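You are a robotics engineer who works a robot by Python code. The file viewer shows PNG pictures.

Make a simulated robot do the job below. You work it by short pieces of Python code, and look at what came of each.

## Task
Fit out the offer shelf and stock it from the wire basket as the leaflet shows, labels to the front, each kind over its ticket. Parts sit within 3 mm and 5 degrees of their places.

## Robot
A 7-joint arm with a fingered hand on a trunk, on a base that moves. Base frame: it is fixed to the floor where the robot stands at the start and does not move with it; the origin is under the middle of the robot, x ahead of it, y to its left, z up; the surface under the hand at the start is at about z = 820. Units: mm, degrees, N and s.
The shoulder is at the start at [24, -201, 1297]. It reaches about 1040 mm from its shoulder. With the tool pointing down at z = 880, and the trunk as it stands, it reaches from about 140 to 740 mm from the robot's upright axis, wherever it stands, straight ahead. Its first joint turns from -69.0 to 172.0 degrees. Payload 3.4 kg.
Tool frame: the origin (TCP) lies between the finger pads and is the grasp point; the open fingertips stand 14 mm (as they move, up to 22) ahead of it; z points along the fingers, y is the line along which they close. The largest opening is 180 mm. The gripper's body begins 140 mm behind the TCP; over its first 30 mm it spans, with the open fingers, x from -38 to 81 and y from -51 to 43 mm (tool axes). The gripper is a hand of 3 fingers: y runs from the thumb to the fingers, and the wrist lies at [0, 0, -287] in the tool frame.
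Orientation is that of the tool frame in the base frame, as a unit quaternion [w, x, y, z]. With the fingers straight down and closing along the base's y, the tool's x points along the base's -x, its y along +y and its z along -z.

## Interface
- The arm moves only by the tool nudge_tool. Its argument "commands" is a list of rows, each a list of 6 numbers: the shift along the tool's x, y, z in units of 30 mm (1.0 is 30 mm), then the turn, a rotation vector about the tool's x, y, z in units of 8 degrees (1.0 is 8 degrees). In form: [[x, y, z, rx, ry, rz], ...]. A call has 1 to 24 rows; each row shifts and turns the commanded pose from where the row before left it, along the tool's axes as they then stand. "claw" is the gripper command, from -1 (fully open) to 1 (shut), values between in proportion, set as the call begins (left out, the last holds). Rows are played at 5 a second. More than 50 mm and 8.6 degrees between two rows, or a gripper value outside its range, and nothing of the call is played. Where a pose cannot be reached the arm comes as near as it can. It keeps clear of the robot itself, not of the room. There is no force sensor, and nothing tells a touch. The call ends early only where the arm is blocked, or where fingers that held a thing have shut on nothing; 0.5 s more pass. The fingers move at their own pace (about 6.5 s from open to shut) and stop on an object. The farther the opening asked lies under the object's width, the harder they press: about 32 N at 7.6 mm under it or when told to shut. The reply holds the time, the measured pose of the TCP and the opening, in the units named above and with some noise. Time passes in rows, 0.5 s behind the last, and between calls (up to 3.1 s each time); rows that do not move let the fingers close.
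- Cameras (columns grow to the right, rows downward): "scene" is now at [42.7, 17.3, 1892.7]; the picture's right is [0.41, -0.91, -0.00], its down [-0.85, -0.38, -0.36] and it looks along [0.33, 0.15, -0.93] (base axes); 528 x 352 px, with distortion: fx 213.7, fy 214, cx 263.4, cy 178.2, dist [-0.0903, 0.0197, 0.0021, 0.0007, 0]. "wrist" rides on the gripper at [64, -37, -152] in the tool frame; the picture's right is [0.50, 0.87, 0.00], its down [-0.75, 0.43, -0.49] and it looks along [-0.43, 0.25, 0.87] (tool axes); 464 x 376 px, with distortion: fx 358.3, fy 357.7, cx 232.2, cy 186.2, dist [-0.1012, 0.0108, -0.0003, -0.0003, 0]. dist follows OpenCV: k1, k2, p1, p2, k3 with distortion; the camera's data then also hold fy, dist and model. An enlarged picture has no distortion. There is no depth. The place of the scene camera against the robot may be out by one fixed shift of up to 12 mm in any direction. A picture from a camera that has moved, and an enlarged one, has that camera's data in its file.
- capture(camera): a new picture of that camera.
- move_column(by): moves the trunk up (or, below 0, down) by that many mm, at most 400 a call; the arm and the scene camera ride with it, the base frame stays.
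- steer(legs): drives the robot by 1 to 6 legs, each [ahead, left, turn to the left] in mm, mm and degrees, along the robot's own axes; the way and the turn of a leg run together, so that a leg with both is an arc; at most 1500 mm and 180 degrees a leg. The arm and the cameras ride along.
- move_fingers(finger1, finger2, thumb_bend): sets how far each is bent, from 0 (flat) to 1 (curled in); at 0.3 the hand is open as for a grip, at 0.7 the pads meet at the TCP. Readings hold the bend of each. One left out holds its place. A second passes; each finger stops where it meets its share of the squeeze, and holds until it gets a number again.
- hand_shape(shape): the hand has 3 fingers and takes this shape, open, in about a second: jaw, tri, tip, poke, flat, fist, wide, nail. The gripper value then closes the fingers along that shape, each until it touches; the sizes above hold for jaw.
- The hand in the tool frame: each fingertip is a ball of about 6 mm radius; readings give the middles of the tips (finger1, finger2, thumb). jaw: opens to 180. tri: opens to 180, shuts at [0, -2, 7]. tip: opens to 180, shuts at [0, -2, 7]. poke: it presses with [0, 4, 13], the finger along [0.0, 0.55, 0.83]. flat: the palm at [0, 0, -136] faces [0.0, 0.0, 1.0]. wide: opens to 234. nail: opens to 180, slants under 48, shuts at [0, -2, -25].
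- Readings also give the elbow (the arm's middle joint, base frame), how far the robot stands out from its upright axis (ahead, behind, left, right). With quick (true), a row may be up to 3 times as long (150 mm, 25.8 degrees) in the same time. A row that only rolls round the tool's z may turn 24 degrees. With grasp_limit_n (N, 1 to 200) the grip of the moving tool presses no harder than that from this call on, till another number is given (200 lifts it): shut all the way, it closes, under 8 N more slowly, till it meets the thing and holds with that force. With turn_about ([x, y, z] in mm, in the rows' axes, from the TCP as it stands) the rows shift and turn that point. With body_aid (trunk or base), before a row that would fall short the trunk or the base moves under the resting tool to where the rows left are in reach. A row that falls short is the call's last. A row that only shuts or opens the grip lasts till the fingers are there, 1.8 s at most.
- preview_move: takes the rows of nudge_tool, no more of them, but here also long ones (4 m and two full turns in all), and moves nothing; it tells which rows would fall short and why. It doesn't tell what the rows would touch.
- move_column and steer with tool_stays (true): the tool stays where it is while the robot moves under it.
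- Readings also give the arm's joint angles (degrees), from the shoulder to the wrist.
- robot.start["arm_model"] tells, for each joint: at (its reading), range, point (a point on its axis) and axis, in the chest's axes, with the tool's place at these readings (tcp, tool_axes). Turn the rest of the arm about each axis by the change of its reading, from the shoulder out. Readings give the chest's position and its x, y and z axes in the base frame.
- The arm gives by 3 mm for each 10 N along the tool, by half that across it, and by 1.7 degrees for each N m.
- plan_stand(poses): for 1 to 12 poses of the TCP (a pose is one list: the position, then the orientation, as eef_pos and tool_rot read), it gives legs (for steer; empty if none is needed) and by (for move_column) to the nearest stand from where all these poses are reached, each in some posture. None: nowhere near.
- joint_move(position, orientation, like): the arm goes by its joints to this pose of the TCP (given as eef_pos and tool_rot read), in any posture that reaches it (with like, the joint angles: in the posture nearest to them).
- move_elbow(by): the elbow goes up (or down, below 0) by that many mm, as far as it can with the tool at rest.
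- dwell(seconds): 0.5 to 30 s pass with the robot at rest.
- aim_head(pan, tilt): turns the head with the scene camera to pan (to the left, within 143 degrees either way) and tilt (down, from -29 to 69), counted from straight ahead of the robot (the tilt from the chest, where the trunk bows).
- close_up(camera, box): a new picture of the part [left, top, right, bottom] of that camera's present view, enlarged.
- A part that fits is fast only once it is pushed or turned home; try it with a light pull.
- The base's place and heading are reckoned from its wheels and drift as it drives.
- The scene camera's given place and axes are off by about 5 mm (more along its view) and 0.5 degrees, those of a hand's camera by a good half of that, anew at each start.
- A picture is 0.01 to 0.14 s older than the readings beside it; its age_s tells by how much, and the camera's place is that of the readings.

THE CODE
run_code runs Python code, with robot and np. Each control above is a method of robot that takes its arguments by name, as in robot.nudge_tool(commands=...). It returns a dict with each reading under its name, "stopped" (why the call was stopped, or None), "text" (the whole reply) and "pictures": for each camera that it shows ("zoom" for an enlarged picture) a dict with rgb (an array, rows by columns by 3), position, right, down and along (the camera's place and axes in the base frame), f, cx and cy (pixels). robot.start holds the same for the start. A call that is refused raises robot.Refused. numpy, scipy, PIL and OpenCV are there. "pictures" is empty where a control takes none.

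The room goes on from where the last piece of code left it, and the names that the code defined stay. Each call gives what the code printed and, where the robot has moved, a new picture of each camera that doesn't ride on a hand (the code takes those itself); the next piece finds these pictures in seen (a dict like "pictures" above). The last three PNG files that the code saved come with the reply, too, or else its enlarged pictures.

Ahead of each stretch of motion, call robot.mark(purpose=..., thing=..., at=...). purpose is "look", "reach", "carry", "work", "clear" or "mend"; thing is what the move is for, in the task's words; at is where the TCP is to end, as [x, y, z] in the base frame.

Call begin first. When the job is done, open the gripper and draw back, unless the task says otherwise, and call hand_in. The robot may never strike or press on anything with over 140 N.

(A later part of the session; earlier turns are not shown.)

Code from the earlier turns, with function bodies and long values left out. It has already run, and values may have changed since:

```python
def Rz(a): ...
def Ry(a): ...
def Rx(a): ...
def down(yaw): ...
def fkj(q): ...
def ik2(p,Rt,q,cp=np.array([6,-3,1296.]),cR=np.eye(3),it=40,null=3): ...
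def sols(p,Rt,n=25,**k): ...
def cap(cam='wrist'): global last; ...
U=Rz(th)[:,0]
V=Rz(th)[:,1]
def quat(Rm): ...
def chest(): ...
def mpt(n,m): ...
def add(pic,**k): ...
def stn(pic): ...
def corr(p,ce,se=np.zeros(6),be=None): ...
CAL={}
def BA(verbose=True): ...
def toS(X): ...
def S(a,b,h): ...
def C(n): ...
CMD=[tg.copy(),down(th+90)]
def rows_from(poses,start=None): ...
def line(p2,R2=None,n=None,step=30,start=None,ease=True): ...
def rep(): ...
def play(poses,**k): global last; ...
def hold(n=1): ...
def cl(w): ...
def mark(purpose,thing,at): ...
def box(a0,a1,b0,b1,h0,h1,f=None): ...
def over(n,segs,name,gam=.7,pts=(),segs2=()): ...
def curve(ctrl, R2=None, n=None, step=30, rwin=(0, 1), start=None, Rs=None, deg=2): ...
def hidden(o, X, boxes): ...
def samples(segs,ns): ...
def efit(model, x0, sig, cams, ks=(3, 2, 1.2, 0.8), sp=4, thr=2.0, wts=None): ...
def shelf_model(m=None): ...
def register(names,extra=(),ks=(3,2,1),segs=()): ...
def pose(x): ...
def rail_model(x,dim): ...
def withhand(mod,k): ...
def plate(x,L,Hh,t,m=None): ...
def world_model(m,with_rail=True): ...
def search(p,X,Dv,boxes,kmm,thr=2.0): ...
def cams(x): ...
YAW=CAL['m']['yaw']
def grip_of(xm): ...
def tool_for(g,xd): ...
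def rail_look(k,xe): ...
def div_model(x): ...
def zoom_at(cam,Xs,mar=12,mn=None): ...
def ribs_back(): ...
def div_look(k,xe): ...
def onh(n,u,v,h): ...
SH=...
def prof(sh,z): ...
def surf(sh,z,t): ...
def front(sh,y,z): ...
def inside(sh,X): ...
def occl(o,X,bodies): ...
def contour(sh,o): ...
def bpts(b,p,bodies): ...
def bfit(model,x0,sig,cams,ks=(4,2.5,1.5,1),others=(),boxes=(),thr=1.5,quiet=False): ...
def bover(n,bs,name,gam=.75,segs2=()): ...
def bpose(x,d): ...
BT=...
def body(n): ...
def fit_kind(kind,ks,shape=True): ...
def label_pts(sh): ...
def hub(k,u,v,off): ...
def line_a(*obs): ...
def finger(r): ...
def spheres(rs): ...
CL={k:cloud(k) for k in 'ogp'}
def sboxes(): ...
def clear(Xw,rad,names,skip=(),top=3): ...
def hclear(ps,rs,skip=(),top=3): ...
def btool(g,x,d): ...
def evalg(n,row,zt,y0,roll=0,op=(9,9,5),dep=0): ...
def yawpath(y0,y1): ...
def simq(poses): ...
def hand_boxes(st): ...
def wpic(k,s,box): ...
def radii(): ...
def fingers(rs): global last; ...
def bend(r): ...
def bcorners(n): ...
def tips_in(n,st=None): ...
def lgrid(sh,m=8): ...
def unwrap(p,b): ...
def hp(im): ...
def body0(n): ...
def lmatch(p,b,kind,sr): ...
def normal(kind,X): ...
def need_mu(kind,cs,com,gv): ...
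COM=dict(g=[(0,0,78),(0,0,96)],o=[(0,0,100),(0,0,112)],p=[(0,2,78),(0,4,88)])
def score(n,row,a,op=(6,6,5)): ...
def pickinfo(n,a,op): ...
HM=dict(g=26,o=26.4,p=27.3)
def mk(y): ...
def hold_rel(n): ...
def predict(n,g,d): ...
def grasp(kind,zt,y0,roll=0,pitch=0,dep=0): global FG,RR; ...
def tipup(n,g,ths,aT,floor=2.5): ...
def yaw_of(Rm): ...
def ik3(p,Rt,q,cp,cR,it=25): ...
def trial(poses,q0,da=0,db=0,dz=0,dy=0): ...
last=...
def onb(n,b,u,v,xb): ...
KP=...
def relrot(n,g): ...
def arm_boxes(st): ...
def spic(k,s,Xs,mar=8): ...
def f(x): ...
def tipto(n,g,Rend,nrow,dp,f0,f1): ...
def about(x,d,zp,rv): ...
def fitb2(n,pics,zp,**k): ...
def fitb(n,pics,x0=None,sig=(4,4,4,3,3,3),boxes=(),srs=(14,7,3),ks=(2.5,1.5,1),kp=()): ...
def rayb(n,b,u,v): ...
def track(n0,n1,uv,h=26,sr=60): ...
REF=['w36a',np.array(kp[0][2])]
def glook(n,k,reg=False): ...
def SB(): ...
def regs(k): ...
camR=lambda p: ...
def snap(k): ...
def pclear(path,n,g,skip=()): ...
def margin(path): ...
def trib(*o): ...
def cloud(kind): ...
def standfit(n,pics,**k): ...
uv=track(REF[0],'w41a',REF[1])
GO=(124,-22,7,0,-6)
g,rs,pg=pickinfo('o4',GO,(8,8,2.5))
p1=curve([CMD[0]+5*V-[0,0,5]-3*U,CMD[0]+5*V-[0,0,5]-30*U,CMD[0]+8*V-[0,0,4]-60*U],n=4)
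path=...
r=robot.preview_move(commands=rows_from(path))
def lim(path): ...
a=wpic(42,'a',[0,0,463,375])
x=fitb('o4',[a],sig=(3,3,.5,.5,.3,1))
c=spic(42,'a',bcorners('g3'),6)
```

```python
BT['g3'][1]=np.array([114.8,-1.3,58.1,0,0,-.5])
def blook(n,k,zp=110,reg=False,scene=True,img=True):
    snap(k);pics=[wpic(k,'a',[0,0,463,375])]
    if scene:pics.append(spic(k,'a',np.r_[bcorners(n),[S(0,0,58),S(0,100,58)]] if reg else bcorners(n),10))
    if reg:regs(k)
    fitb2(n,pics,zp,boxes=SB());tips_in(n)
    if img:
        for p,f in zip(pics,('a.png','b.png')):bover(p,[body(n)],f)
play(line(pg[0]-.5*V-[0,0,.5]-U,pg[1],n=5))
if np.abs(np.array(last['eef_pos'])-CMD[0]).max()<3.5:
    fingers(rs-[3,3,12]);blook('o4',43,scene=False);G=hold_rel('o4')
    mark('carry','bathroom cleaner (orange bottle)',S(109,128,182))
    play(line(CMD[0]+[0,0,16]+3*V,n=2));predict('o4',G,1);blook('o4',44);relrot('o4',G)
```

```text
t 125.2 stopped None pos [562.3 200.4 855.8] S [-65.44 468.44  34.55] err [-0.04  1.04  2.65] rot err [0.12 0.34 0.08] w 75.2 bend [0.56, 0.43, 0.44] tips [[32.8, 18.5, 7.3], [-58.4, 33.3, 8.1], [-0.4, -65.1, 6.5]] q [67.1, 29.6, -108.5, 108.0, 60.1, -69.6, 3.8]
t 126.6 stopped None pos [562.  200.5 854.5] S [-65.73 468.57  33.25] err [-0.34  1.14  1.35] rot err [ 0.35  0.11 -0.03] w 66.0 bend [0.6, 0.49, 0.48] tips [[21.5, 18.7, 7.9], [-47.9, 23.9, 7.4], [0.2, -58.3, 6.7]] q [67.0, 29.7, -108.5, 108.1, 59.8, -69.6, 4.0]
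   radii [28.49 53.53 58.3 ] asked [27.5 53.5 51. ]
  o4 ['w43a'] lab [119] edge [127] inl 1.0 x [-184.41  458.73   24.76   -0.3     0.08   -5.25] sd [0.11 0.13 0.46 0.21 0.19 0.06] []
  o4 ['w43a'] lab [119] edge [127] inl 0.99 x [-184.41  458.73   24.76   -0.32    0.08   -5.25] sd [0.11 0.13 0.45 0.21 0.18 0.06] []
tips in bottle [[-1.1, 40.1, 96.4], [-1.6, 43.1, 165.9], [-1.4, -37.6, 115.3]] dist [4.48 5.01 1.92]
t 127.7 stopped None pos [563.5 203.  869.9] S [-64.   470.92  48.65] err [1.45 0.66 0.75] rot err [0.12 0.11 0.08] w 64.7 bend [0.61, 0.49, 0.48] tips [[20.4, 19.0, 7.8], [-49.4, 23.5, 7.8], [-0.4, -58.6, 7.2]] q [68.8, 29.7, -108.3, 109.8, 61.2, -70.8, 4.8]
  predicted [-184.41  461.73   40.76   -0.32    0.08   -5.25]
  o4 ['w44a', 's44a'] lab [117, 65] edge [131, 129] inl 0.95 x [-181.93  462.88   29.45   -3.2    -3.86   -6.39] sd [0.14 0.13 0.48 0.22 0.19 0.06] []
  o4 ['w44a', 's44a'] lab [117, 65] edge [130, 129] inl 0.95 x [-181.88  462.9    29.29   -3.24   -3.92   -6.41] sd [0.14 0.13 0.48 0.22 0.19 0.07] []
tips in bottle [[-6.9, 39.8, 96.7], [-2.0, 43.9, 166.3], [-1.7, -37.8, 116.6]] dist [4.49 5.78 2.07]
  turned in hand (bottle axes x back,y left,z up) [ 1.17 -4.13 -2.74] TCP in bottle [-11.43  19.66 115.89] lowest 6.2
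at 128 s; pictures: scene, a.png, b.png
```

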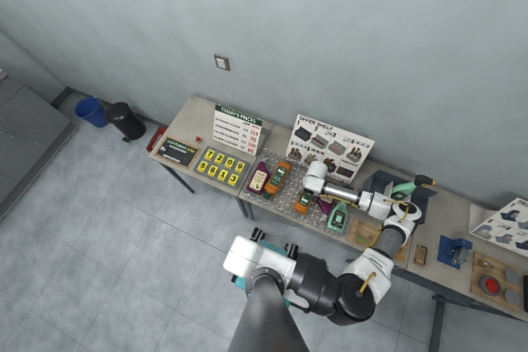

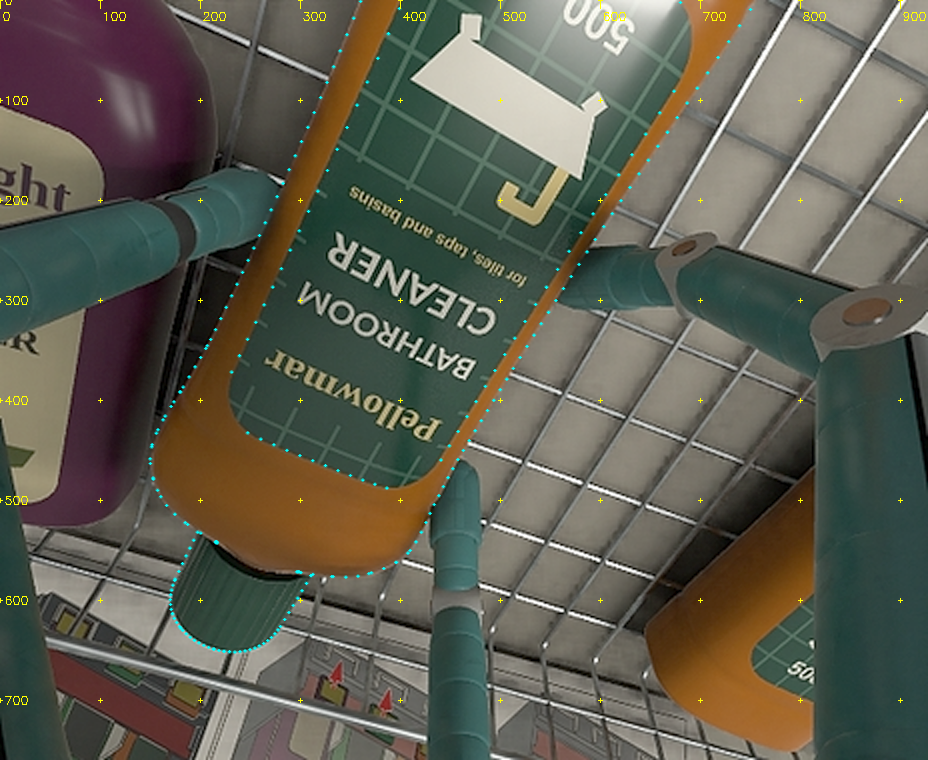

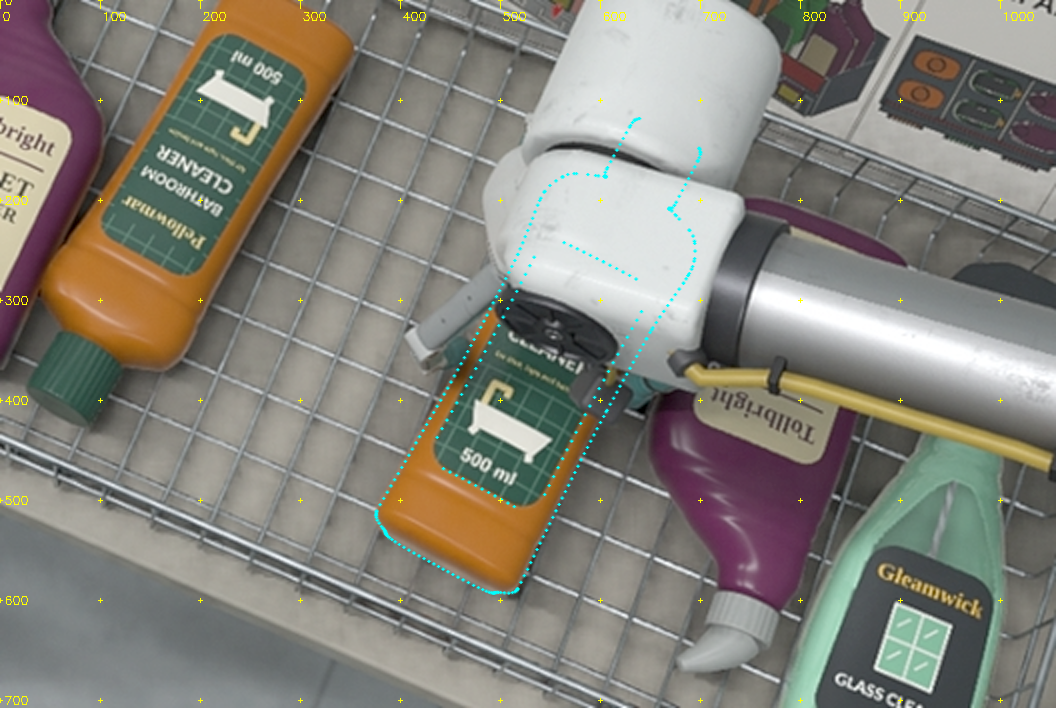

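```python
G=hold_rel('o4');sh,Rm,t=body('o4')
tp=tipto('o4',G,Rz(YAW)@Ry(42),9,(40,14),6,8)
print(pclear(tp,'o4',G,skip=['table']),margin(tp),lim(tp))
play(tp);predict('o4',G,1);blook('o4',45);relrot('o4',G)
```

```text
[((13.6, 'p5'), 14.9), ((10.0, 'rimB'), 19.6), ((19.3, 'rimB'), 25.8), ((31.6, 'p5'), 33.0), ((33.4, 'p5'), 40.6), ((34.0, 'p5'), 47.9), ((34.2, 'p5'), 54.4), ((34.0, 'p5'), 60.1), ((33.9, 'p5'), 64.2)] (np.float64(0.0), array([102.,  54.,  30.,  22., 108.,  34., 149.])) (np.float64(10.7), np.float64(5.9))
t 130.2 stopped None pos [601.8 220.1 934.6] S [-24.23 484.24 113.35] err [ 1.29 -0.04  0.15] rot err [0.19 0.26 0.11] w 64.7 bend [0.61, 0.49, 0.48] tips [[20.4, 19.0, 7.8], [-49.4, 23.5, 7.8], [-0.4, -58.6, 7.2]] q [62.2, 32.7, -121.1, 121.5, -1.1, -81.7, 26.2]
  predicted [-94.55 464.74  19.43   0.   -48.    -0.  ]
  o4 ['w45a', 's45a'] lab [100, 60] edge [125, 131] inl 0.83 x [-96.57 462.51  19.2   -0.04 -46.98   0.64] sd [0.4  0.16 0.26 0.23 0.2  0.09] []
  o4 ['w45a', 's45a'] lab [100, 60] edge [127, 131] inl 0.84 x [-96.63 462.5   19.24  -0.07 -46.95   0.63] sd [0.4  0.17 0.26 0.23 0.2  0.09] []
tips in bottle [[-5.7, 40.4, 98.0], [-1.9, 43.5, 167.8], [-1.0, -37.6, 117.1]] dist [4.83 5.16 2.04]
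  turned in hand (bottle axes x back,y left,z up) [-0.59  1.05  0.19] TCP in bottle [-12.09  20.74 117.43] lowest 7.5
at 130 s; pictures: scene, a.png, b.png
```

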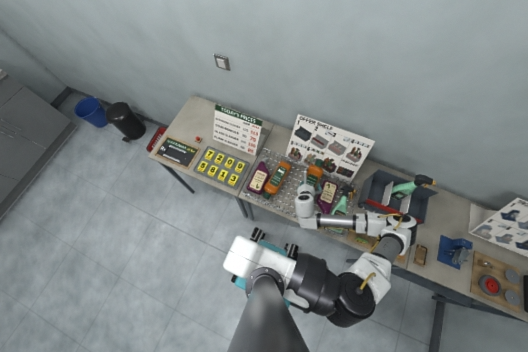

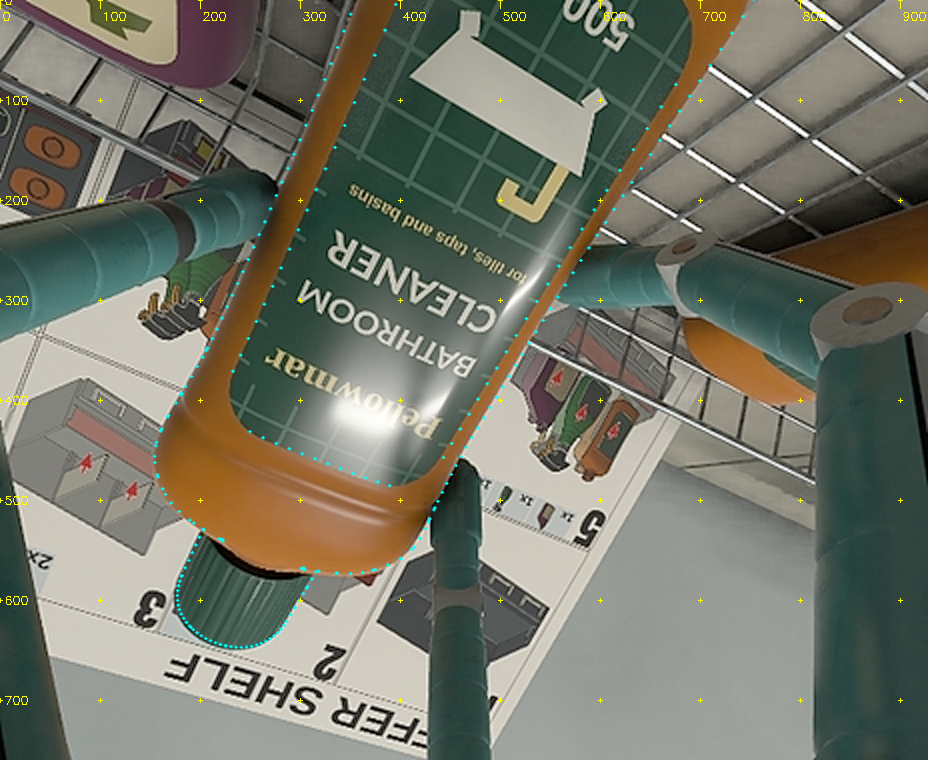

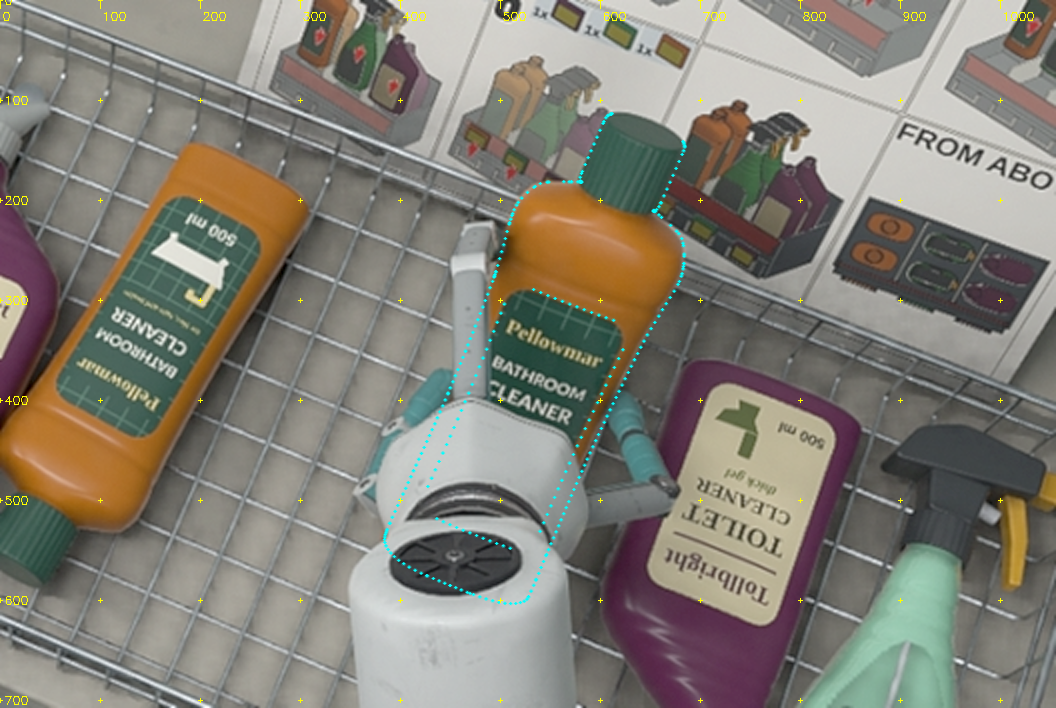

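```python
_spheres=spheres
def spheres(rs):
    if rs is None:
        tp=np.array(last['fingertips']);loc=np.array([Rz(an).T@t for an,t in zip((30,150,-90),tp)]);X,Rr,N=_spheres(loc[:,0])
        for i,an in enumerate((30,150,-90)):sl=slice(36*i,36*i+36);X[sl]+=np.outer((X[sl,2]+145)/152*loc[i,1],Rz(an)[:,1])
        return X,Rr,N
    return _spheres(rs)
def pclear(path,n,g,skip=()):
    out=[];X=CL[n[0]][::7]
    for p,Rm in path:
        Rb=Rm@g[1].T;Xw=(X-g[0])@Rb.T+p;out.append((clear(Xw,np.zeros(len(X)),X[:,2],skip=[n,*skip],top=1)[0][:2],hclear((p,Rm),None,skip=[n],top=1)[0]))
    return min(o[0] for o in out),min(o[1] for o in out)
def check(path,n=None,g=None,skip=('table',)):
    ok=all(robot.preview_move(commands=rows_from(path[:24]))['text'].startswith('every row') for _ in[0]);l=lim(path)
    print('rows',len(path),'lim',l,'preview',ok,'joints',margin(path),pclear(path,n,g,skip) if n else min(hclear(p,None,top=1)[0] for p in path));return ok and l[0]<50 and l[1]<8.6
G=hold_rel('o4');print(hclear(btool(G,[115,106,58.1,0,0,0],0),None,skip=['o4']),hclear(btool(G,[115,106,58.1,0,0,0],0),[38,62,66],skip=['o4']))
tg=btool(G,[111,107,140,0,0,0],0);off=tg[0]-S(111,107,140)
path=curve([CMD[0]+[0,0,110]+15*U,S(10,330,150)+off,S(95,170,165)+off,S(111,107,165)+off,tg[0]],tg[1],n=22,step=32,rwin=(0,.4))
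if check(path,'o4',G):
    play(path);predict('o4',G,0);blook('o4',46,reg=True);relrot('o4',G)
```

```text
[(0.9, 'wallL', 'f10'), (16.9, 'rail', 'f10'), (21.6, 'g3', 'th2')] [(-4.3, 'wallL', 'f10'), (11.1, 'rail', 'f10'), (16.0, 'g3', 'th2')]
rows 22 lim (np.float64(29.3), np.float64(5.7)) preview True joints (np.float64(0.0), array([108.,  56.,  25.,  19.,  93.,  22., 106.])) ((18.2, 'back'), (37.1, 'g3', 'th2'))
t 135.9 stopped None pos [ 758.4 -122.4 1079.9] S [ 98.56 128.21 258.65] err [-0.39  0.44  1.22] rot err [0.1  0.41 0.07] w 65.0 bend [0.61, 0.49, 0.48] tips [[22.3, 18.1, 8.8], [-48.2, 23.1, 8.4], [-0.4, -58.6, 7.2]] q [67.0, 72.5, -122.2, 98.0, -68.3, -56.3, 65.7]
  predicted [111. 107. 140.   0.   0.   0.]
  n [425] med px 0.47 x [-0.03  0.21  0.38  0.   -0.   -0.02] sd [0.84 0.75 0.69 0.04 0.04 0.04]
  o4 ['w46a', 's46a'] lab [119, 20] edge [136, 242] inl 0.76 x [108.58 107.38 139.49  -0.39   0.76   1.28] sd [0.3  0.14 0.07 0.06 0.11 0.25] []
  o4 ['w46a', 's46a'] lab [119, 17] edge [137, 242] inl 0.76 x [108.59 107.38 139.5   -0.39   0.76   1.29] sd [0.29 0.14 0.07 0.06 0.11 0.25] []
tips in bottle [[-3.9, 39.3, 97.0], [-1.2, 42.2, 167.6], [-2.3, -38.1, 117.4]] dist [3.83 3.94 2.36]
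  turned in hand (bottle axes x back,y left,z up) [-0.39  0.76  1.29] TCP in bottle [-10.79  19.79 117.94] lowest 139.2
at 136 s; pictures: scene, a.png, b.png
```

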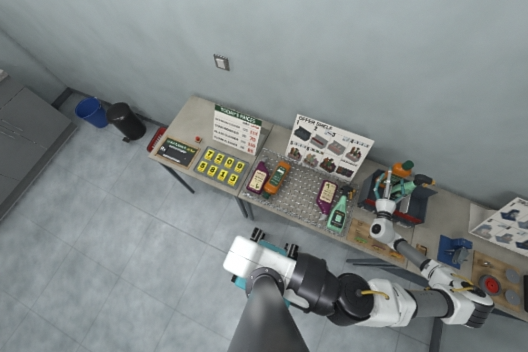

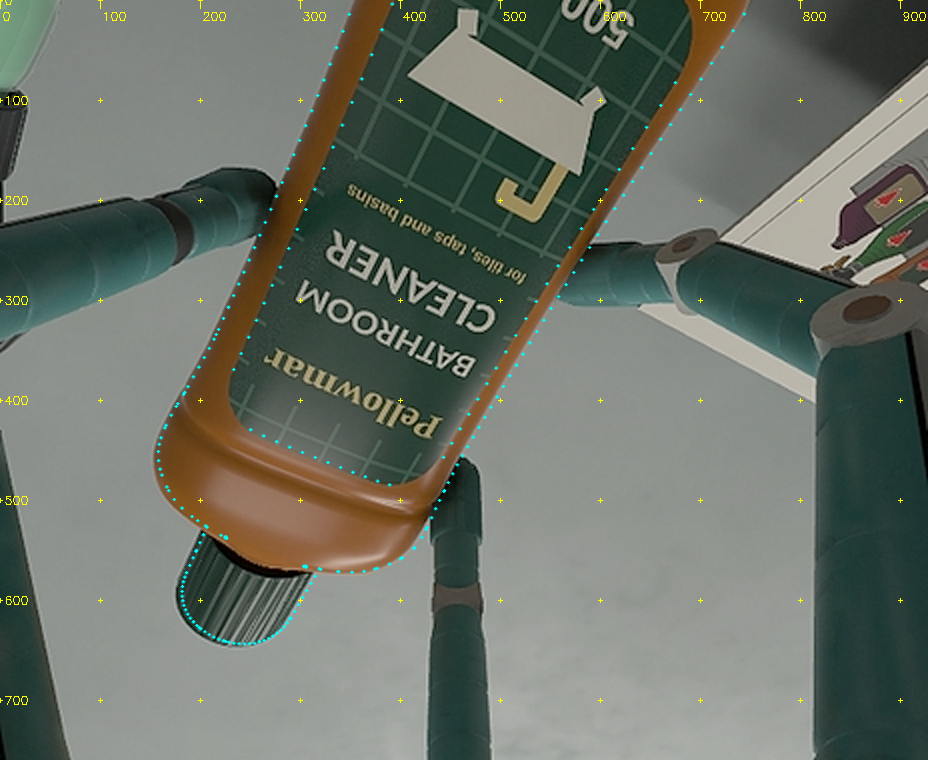

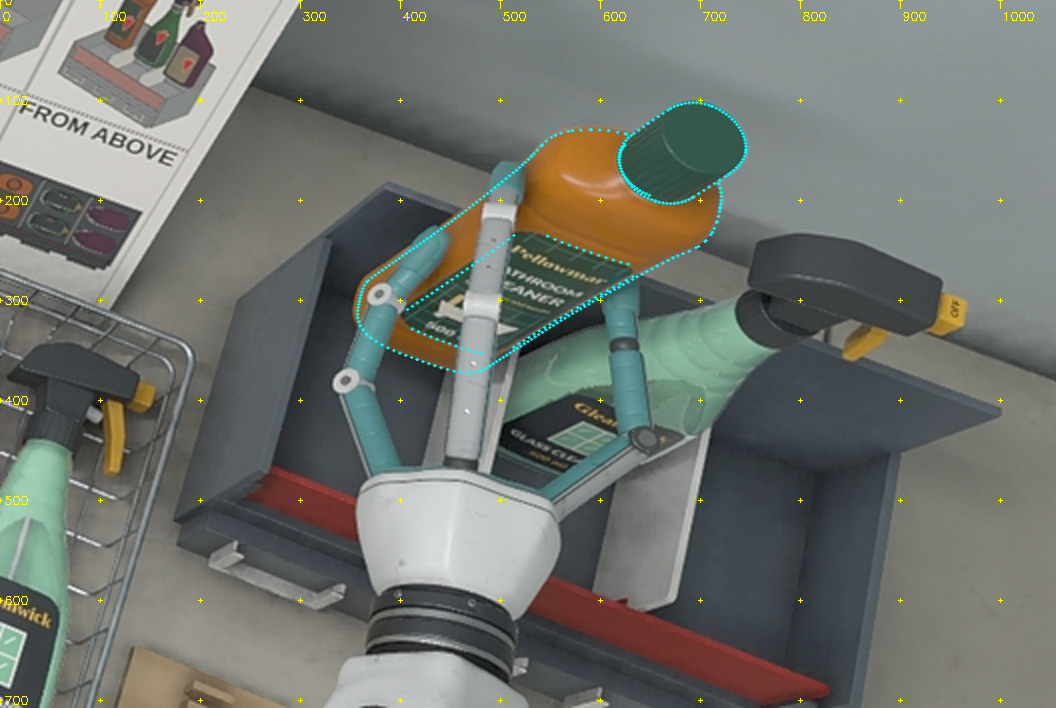

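```python
import inspect
print(BT)
print(toS(CMD[0]), radii())
```

```text
{'p1': [1, array([-182.16,  738.53,   27.95,   -0.9 ,   -0.18,   -0.2 ])], 'o2': [-1, array([ 57.55, 631.96,  26.31,  -0.6 ,  -0.05,  -6.76])], 'g3': [0, array([114.8,  -1.3,  58.1,   0. ,   0. ,  -0.5])], 'o4': [0, array([108.59, 107.38, 139.5 ,  -0.39,   0.76,   1.29])], 'p5': [-1, array([ 51.68, 348.44,  26.76,   0.26,   0.28,   0.14])], 'g6': [1, array([-199.96,  250.73,   27.3 ,    0.  ,    0.  ,    0.01])]}
[ 98.91 127.74 257.43] [28.72 53.45 58.6 ]
at 136 s; pictures: none, as the robot has not moved
```

```python
G=hold_rel('o4')
tg=btool(G,[115,105.9,65,0,0,0],0)
mid=btool(G,[114,106.2,115,0,0,0],0)
path=curve([mid[0],tg[0]],tg[1],step=16,rwin=(0,.5))
check(path,'o4',G)
mark('carry','orange bathroom cleaner',btool(G,[115,105.9,57,0,0,0],0)[0])
play(path);predict('o4',G,0);blook('o4',47,reg=True);relrot('o4',G)
```

```text
rows 5 lim (np.float64(18.5), np.float64(0.8)) preview True joints (np.float64(0.0), array([105.,  76.,  26.,  49.,  94.,  53., 100.])) ((6.9, 'base'), (6.6, 'wallL', 'f10'))
t 137.4 stopped None pos [ 763.1 -122.3 1003.6] S [103.25 127.86 182.35] err [-1.16  2.06 -0.59] rot err [0.16 0.19 0.04] w 65.0 bend [0.61, 0.49, 0.48] tips [[22.3, 18.1, 8.8], [-48.2, 23.1, 8.4], [-0.4, -58.6, 7.2]] q [60.0, 63.1, -123.7, 86.0, -67.7, -64.2, 72.0]
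  predicted [115.  105.9  65.    0.    0.    0. ]
  n [413] med px 0.49 x [-0.14  0.53  0.32 -0.01  0.01 -0.01] sd [0.85 0.8  0.69 0.04 0.04 0.04]
  o4 ['w47a', 's47a'] lab [119, 25] edge [124, 241] inl 0.76 x [114.98 106.37  64.57   0.16  -0.05  -0.34] sd [0.29 0.13 0.08 0.05 0.11 0.23] []
  o4 ['w47a', 's47a'] lab [119, 24] edge [124, 241] inl 0.77 x [114.97 106.37  64.56   0.15  -0.04  -0.33] sd [0.3  0.13 0.08 0.05 0.11 0.23] []
tips in bottle [[-4.5, 40.7, 95.6], [-2.0, 43.8, 166.2], [-2.6, -36.6, 116.2]] dist [5.14 5.72 0.9 ]
  turned in hand (bottle axes x back,y left,z up) [ 0.15 -0.04 -0.33] TCP in bottle [-10.79  19.58 118.33] lowest 64.5
at 137 s; pictures: scene, a.png, b.png
```

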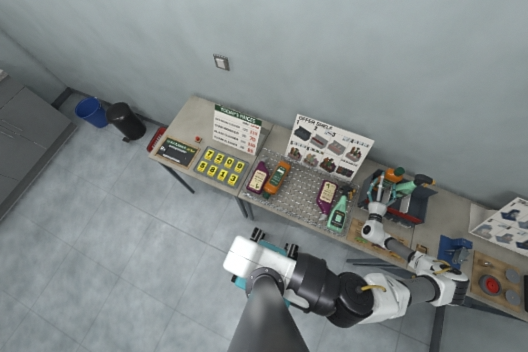

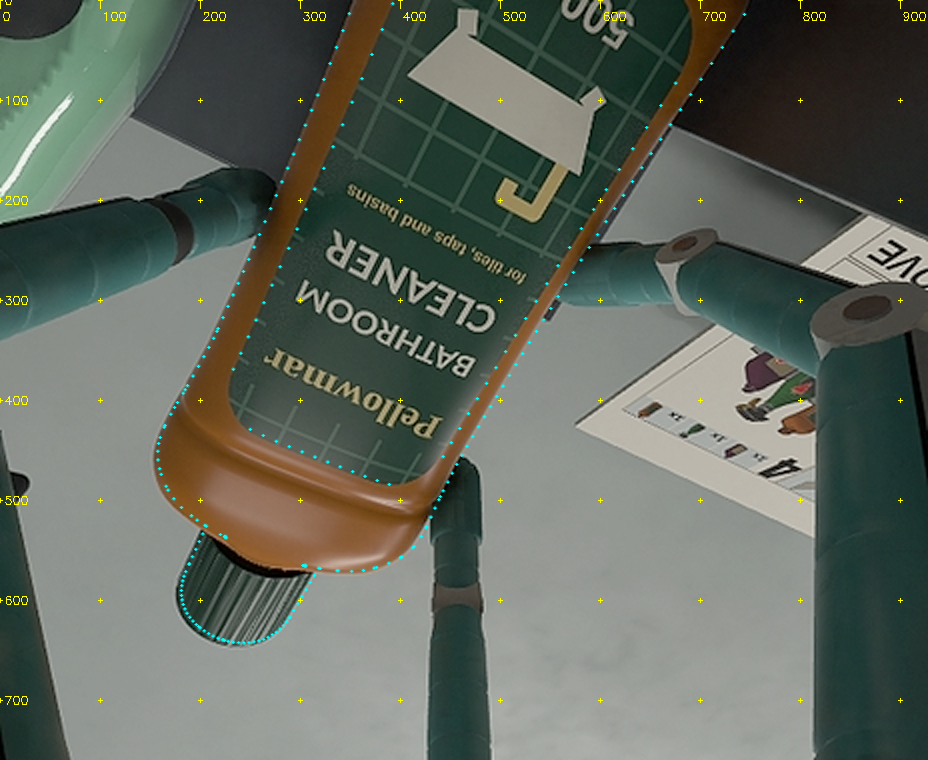

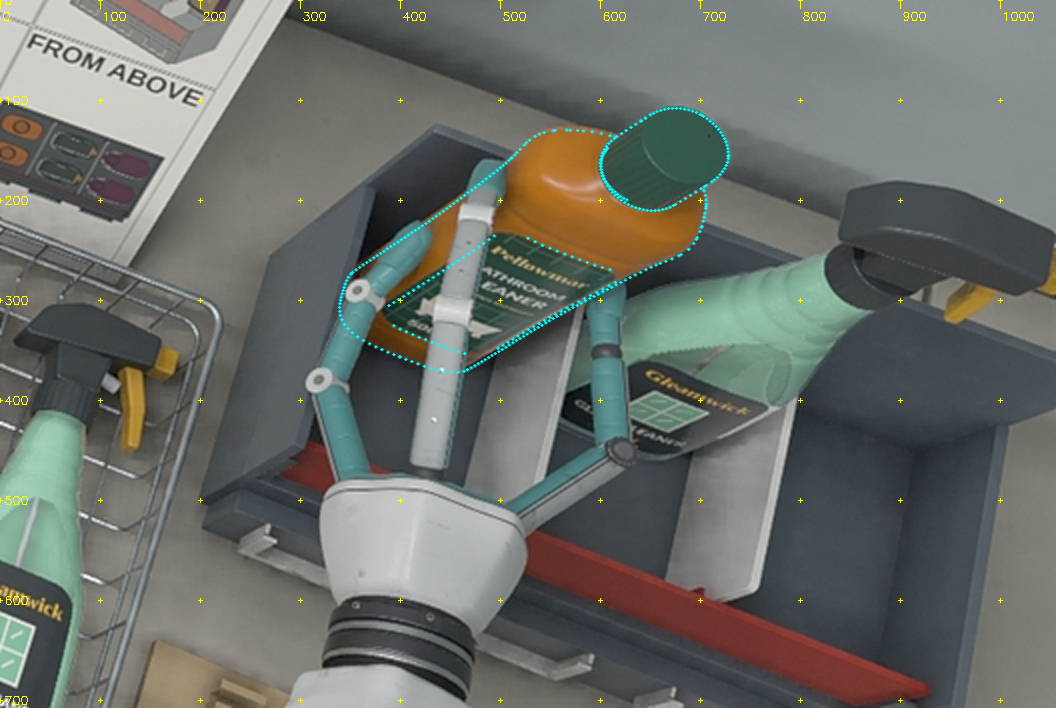

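```python
G=hold_rel('o4')
tg=btool(G,[115,105.9,57.2,0,0,0],0)
play(line(*tg,n=2));predict('o4',G,0);BT['o4'][1][2]=58.1
print(radii())
for rs in ([28.6,53.5,58.6],[31,60,68],[33,60,68],[35,60,70]):
    for d in [(0,0,0),(0,0,5),(0,2,8)]:
        print(rs,d,hclear((CMD[0]+Rz(YAW)@d,CMD[1]),np.array(rs,float),top=4))
```

```text
t 138.2 stopped None pos [ 764.9 -122.9  997.6] S [104.98 127.09 176.35] err [0.61 1.68 0.82] rot err [0.01 0.14 0.36] w 65.0 bend [0.61, 0.49, 0.48] tips [[21.9, 18.4, 7.6], [-48.2, 23.1, 8.4], [-0.4, -58.6, 7.2]] q [59.3, 62.3, -123.7, 84.3, -68.5, -64.3, 73.0]
  predicted [115.  105.9  57.2  -0.   -0.   -0. ]
[28.6  53.45 58.6 ]
[28.6, 53.5, 58.6] (0, 0, 0) [(-5.7, 'o4', 'f12'), (-1.7, 'wallL', 'f10'), (15.0, 'rail', 'f10'), (20.4, 'g3', 'th2')]
[28.6, 53.5, 58.6] (0, 0, 5) [(-6.1, 'o4', 'f12'), (3.2, 'wallL', 'f10'), (19.7, 'rail', 'f10'), (21.7, 'g3', 'th2')]
[28.6, 53.5, 58.6] (0, 2, 8) [(-6.0, 'o4', 'th2'), (6.0, 'wallL', 'f10'), (22.3, 'rail', 'f10'), (24.3, 'g3', 'th2')]
[31, 60, 68] (0, 0, 0) [(-5.8, 'o4', 'f12'), (-2.7, 'wallL', 'f10'), (13.3, 'g3', 'th2'), (14.1, 'rail', 'f10')]
[31, 60, 68] (0, 0, 5) [(-6.1, 'o4', 'f12'), (2.2, 'wallL', 'f10'), (14.6, 'g3', 'th2'), (18.7, 'rail', 'f10')]
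[31, 60, 68] (0, 2, 8) [(-4.2, 'o4', 'f12'), (5.1, 'wallL', 'f10'), (17.3, 'g3', 'th2'), (21.3, 'rail', 'f10')]
[33, 60, 68] (0, 0, 0) [(-5.0, 'o4', 'f12'), (-3.5, 'wallL', 'f10'), (13.3, 'g3', 'th2'), (13.3, 'rail', 'f10')]
[33, 60, 68] (0, 0, 5) [(-5.3, 'o4', 'f12'), (1.5, 'wallL', 'f10'), (14.6, 'g3', 'th2'), (17.9, 'rail', 'f10')]
[33, 60, 68] (0, 2, 8) [(-3.2, 'o4', 'f12'), (4.4, 'wallL', 'f10'), (17.3, 'g3', 'th2'), (20.4, 'rail', 'f10')]
[35, 60, 70] (0, 0, 0) [(-4.2, 'o4', 'f12'), (-4.2, 'wallL', 'f10'), (11.6, 'g3', 'th2'), (12.6, 'rail', 'f10')]
[35, 60, 70] (0, 0, 5) [(-4.3, 'o4', 'f12'), (0.8, 'wallL', 'f10'), (13.0, 'g3', 'th2'), (17.1, 'rail', 'f10')]
[35, 60, 70] (0, 2, 8) [(-2.2, 'o4', 'f12'), (3.8, 'wallL', 'f10'), (15.7, 'g3', 'th2'), (19.6, 'rail', 'f10')]
at 138 s; pictures: scene
```

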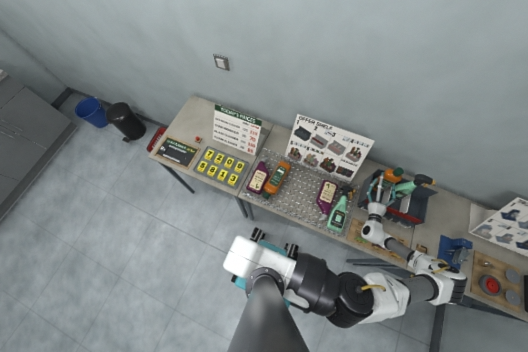

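```python
mark('clear','orange bathroom cleaner',CMD[0]-90*U+[0,0,25])
fingers([33.5,61,69])
snap(48);a=wpic(48,'a',[0,0,463,375]);b=spic(48,'a',np.r_[bcorners('o4'),[S(0,0,58),S(0,160,58)]],10);regs(48)
BT['o4'][1]=standfit('o4',[a,b]);tips_in('o4');bover(a,[body('o4')],'a.png');bover(b,[body('o4'),body('g3')],'b.png')
print(hclear(CMD,None,top=4))
```

```text
t 139.7 stopped None pos [ 765.  -123.3  996.4] S [105.04 126.68 175.15] err [ 0.71  1.28 -0.38] rot err [ 0.09 -0.02  0.11] w 78.7 bend [0.6, 0.46, 0.41] tips [[22.7, 19.3, 7.1], [-56.0, 26.1, 7.7], [0.6, -72.9, 7.0]] q [59.3, 62.2, -123.7, 84.0, -68.5, -64.2, 73.3]
   radii [29.8  61.78 72.9 ] asked [33.5, 61, 69]
  n [409] med px 0.49 x [-0.09  0.54  0.32 -0.01  0.   -0.01] sd [0.85 0.81 0.69 0.04 0.04 0.04]
  o4 ['w48a', 's48a'] lab [120, 61] edge [126, 249] inl 0.74 x [116.8  104.51  56.53  -0.08   0.01   1.19] sd [0.13 0.14 0.07 0.05 0.03 0.25] []
  o4 ['w48a', 's48a'] lab [120, 61] edge [126, 249] inl 0.73 x [116.8  104.51  56.53  -0.08   0.01   1.18] sd [0.13 0.14 0.07 0.05 0.03 0.25] []
tips in bottle [[-5.4, 42.4, 94.6], [-1.7, 47.1, 173.4], [-3.3, -50.3, 114.2]] dist [ 6.9   8.19 14.55]
[(-1.1, 'o4', 'f12'), (-1.0, 'wallL', 'f10'), (9.1, 'g3', 'th2'), (15.8, 'rail', 'f10')]
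at 140 s; pictures: scene, a.png, b.png
```

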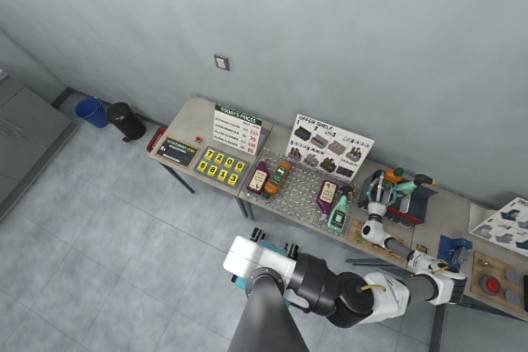

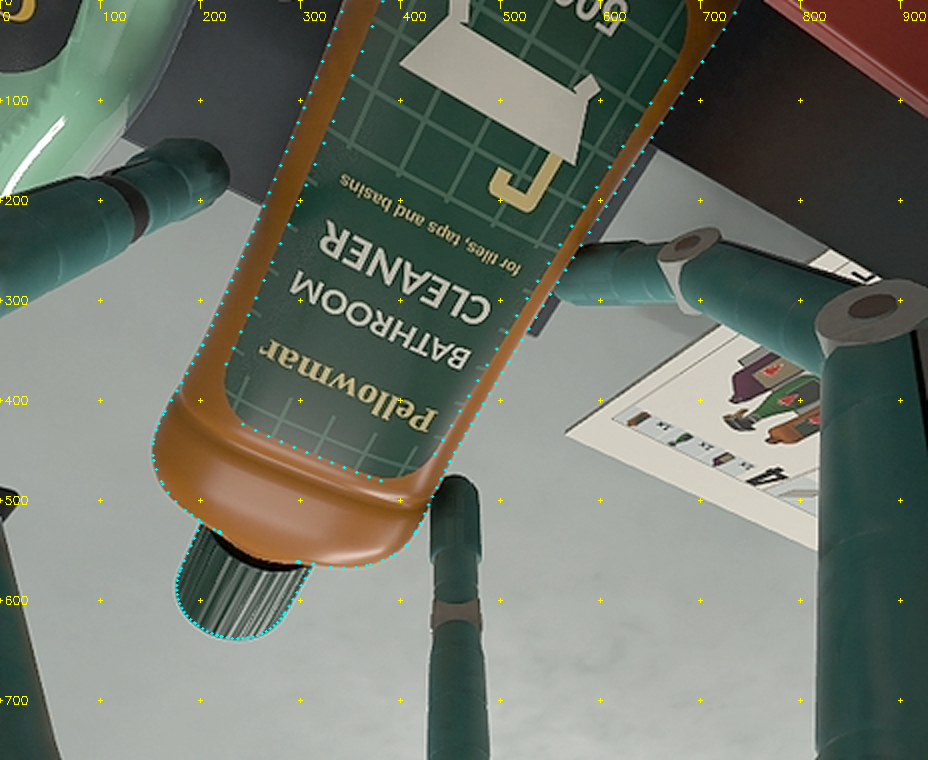

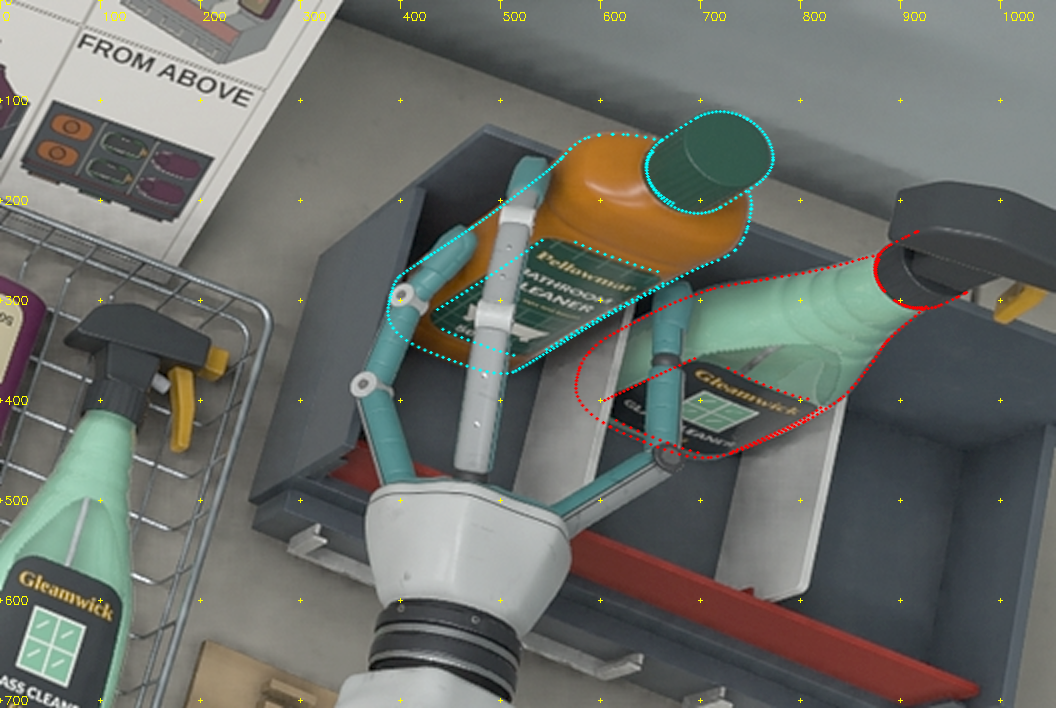

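```python
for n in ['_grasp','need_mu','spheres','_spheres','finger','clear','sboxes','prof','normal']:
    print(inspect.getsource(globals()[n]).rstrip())
print(SH['p']);print(COM,HM)
X=CL['p']
for z in range(0,240,10):
    m=np.abs(X[:,2]-z)<1.5
    if m.any():print(z,X[m,1].min().round(1),X[m,1].max().round(1),X[m,0].max().round(1))
```

```text
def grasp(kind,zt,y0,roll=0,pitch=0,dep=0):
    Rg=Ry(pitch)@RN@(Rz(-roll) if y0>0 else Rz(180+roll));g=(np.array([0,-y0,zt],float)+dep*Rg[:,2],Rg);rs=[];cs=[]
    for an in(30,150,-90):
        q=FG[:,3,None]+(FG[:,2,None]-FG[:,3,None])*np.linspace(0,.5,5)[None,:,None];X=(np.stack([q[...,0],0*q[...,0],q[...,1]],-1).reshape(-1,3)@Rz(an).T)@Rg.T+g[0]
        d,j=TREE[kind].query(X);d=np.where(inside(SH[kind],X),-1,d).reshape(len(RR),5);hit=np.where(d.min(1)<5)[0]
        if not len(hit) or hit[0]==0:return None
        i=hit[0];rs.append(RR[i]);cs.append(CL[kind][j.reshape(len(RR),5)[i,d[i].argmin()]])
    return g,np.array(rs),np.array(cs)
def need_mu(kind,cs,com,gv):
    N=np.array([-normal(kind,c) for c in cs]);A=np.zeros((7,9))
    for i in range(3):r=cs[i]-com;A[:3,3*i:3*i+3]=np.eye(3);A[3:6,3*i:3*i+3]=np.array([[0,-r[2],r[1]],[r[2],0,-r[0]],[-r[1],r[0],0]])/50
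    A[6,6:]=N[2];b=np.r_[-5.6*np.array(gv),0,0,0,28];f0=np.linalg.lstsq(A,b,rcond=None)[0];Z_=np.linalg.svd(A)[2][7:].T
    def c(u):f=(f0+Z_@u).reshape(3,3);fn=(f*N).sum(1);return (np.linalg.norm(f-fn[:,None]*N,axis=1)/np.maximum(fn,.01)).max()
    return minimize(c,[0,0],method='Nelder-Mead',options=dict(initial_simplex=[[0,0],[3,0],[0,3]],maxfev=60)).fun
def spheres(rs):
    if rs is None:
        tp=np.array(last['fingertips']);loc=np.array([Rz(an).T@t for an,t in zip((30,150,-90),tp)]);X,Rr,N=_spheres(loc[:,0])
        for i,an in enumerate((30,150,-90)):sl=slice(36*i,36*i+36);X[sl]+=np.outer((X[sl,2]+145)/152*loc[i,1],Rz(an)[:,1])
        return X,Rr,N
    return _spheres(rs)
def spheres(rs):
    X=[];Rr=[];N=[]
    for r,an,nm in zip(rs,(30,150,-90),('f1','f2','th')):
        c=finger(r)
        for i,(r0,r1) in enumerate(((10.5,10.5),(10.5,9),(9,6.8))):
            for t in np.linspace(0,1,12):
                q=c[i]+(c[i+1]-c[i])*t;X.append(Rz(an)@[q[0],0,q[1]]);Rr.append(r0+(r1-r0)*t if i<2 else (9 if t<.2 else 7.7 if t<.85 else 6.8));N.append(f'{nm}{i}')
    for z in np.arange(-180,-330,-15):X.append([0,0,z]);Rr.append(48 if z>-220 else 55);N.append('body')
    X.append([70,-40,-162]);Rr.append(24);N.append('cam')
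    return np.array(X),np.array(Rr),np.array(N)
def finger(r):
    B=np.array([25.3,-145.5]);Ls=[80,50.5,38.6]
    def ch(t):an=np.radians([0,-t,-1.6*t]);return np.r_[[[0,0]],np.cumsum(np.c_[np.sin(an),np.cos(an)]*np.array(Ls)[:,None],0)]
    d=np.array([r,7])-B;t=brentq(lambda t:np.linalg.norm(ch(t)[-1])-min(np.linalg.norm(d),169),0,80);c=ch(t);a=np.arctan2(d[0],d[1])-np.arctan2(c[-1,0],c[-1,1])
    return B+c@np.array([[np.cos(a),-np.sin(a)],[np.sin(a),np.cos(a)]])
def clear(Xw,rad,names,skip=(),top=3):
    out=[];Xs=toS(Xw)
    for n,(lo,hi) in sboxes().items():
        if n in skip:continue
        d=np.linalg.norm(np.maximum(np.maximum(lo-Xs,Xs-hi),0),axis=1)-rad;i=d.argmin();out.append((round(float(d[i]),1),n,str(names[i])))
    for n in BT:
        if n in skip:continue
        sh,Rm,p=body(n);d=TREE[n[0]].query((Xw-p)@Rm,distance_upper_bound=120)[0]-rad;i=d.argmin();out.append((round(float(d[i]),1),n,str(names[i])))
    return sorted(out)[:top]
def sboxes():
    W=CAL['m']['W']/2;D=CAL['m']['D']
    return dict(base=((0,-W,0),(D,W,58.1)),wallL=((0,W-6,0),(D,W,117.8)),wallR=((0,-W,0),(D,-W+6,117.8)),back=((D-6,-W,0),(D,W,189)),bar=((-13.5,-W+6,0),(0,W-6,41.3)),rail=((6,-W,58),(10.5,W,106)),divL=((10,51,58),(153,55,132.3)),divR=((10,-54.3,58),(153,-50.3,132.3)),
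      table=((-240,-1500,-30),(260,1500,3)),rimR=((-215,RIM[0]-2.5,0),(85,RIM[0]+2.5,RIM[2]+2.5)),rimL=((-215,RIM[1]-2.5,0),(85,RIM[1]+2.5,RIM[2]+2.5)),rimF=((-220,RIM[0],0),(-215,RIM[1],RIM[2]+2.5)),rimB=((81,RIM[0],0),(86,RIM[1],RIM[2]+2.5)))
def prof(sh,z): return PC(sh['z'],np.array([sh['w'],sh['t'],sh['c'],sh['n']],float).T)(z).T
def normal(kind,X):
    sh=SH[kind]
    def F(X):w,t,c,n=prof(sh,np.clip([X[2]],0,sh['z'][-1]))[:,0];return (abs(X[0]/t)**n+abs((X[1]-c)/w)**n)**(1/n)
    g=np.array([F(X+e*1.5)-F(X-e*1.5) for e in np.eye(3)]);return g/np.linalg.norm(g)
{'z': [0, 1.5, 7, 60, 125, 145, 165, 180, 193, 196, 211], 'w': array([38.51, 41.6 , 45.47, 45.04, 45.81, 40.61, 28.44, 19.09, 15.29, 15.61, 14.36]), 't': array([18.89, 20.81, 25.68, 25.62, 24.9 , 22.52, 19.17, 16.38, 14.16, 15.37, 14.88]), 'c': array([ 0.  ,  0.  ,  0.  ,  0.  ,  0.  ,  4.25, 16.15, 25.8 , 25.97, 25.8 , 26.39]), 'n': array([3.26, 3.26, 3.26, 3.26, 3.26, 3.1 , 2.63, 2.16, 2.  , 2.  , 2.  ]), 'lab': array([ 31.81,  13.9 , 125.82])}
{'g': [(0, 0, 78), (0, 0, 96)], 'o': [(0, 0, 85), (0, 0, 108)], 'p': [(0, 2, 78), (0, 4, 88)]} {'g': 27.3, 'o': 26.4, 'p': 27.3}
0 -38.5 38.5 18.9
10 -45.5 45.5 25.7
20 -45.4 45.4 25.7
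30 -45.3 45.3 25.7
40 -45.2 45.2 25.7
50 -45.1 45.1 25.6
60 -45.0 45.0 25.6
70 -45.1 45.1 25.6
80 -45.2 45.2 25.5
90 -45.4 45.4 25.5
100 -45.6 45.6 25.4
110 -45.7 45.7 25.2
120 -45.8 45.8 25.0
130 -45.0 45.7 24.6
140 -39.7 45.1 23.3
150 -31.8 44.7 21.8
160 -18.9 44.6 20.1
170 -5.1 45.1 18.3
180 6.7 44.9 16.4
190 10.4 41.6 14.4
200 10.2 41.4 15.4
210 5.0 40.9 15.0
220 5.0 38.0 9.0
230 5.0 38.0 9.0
at 140 s; pictures: none, as the robot has not moved
```

```python
a=spic(48,'b',np.r_[bcorners('p5'),bcorners('g6')],10);b=spic(48,'c',np.r_[bcorners('p1'),bcorners('o2')],10)
for n,p in(('p5',a),('g6',a),('p1',b),('o2',b)):
    x=fitb(n,[p],sig=(4,4,.3,.5,.5,3));print(n,x-BT[n][1])
bover(a,[body('p5'),body('g6')],'a.png');bover(b,[body('p1'),body('o2')],'b.png')
```

```text
p5 ['s48b'] lab [105] edge [254] inl 0.92 x [ 51.55 348.66  26.73  -0.39   0.08   0.03] sd [0.28 0.23 0.3  0.35 0.27 0.11] []
p5 [-0.13  0.22 -0.04 -0.65 -0.19 -0.11]
  g6 ['s48b'] lab [84] edge [265] inl 0.91 x [-200.71  251.93   27.27    0.38   -0.16   -0.15] sd [0.15 0.22 0.3  0.34 0.28 0.11] []
g6 [-0.75  1.2  -0.03  0.38 -0.16 -0.16]
  p1 ['s48c'] lab [105] edge [252] inl 0.94 x [-182.12  738.67   27.97   -0.95   -0.29   -0.22] sd [0.13 0.18 0.3  0.27 0.23 0.09] []
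p1 [ 0.04  0.14  0.02 -0.05 -0.11 -0.03]
  o2 ['s48c'] lab [129] edge [298] inl 0.99 x [ 57.63 632.    26.28  -0.59  -0.09  -6.77] sd [0.26 0.17 0.3  0.26 0.23 0.08] []
o2 [ 0.07  0.04 -0.04  0.01 -0.04 -0.01]
at 140 s; pictures: a.png, b.png
```

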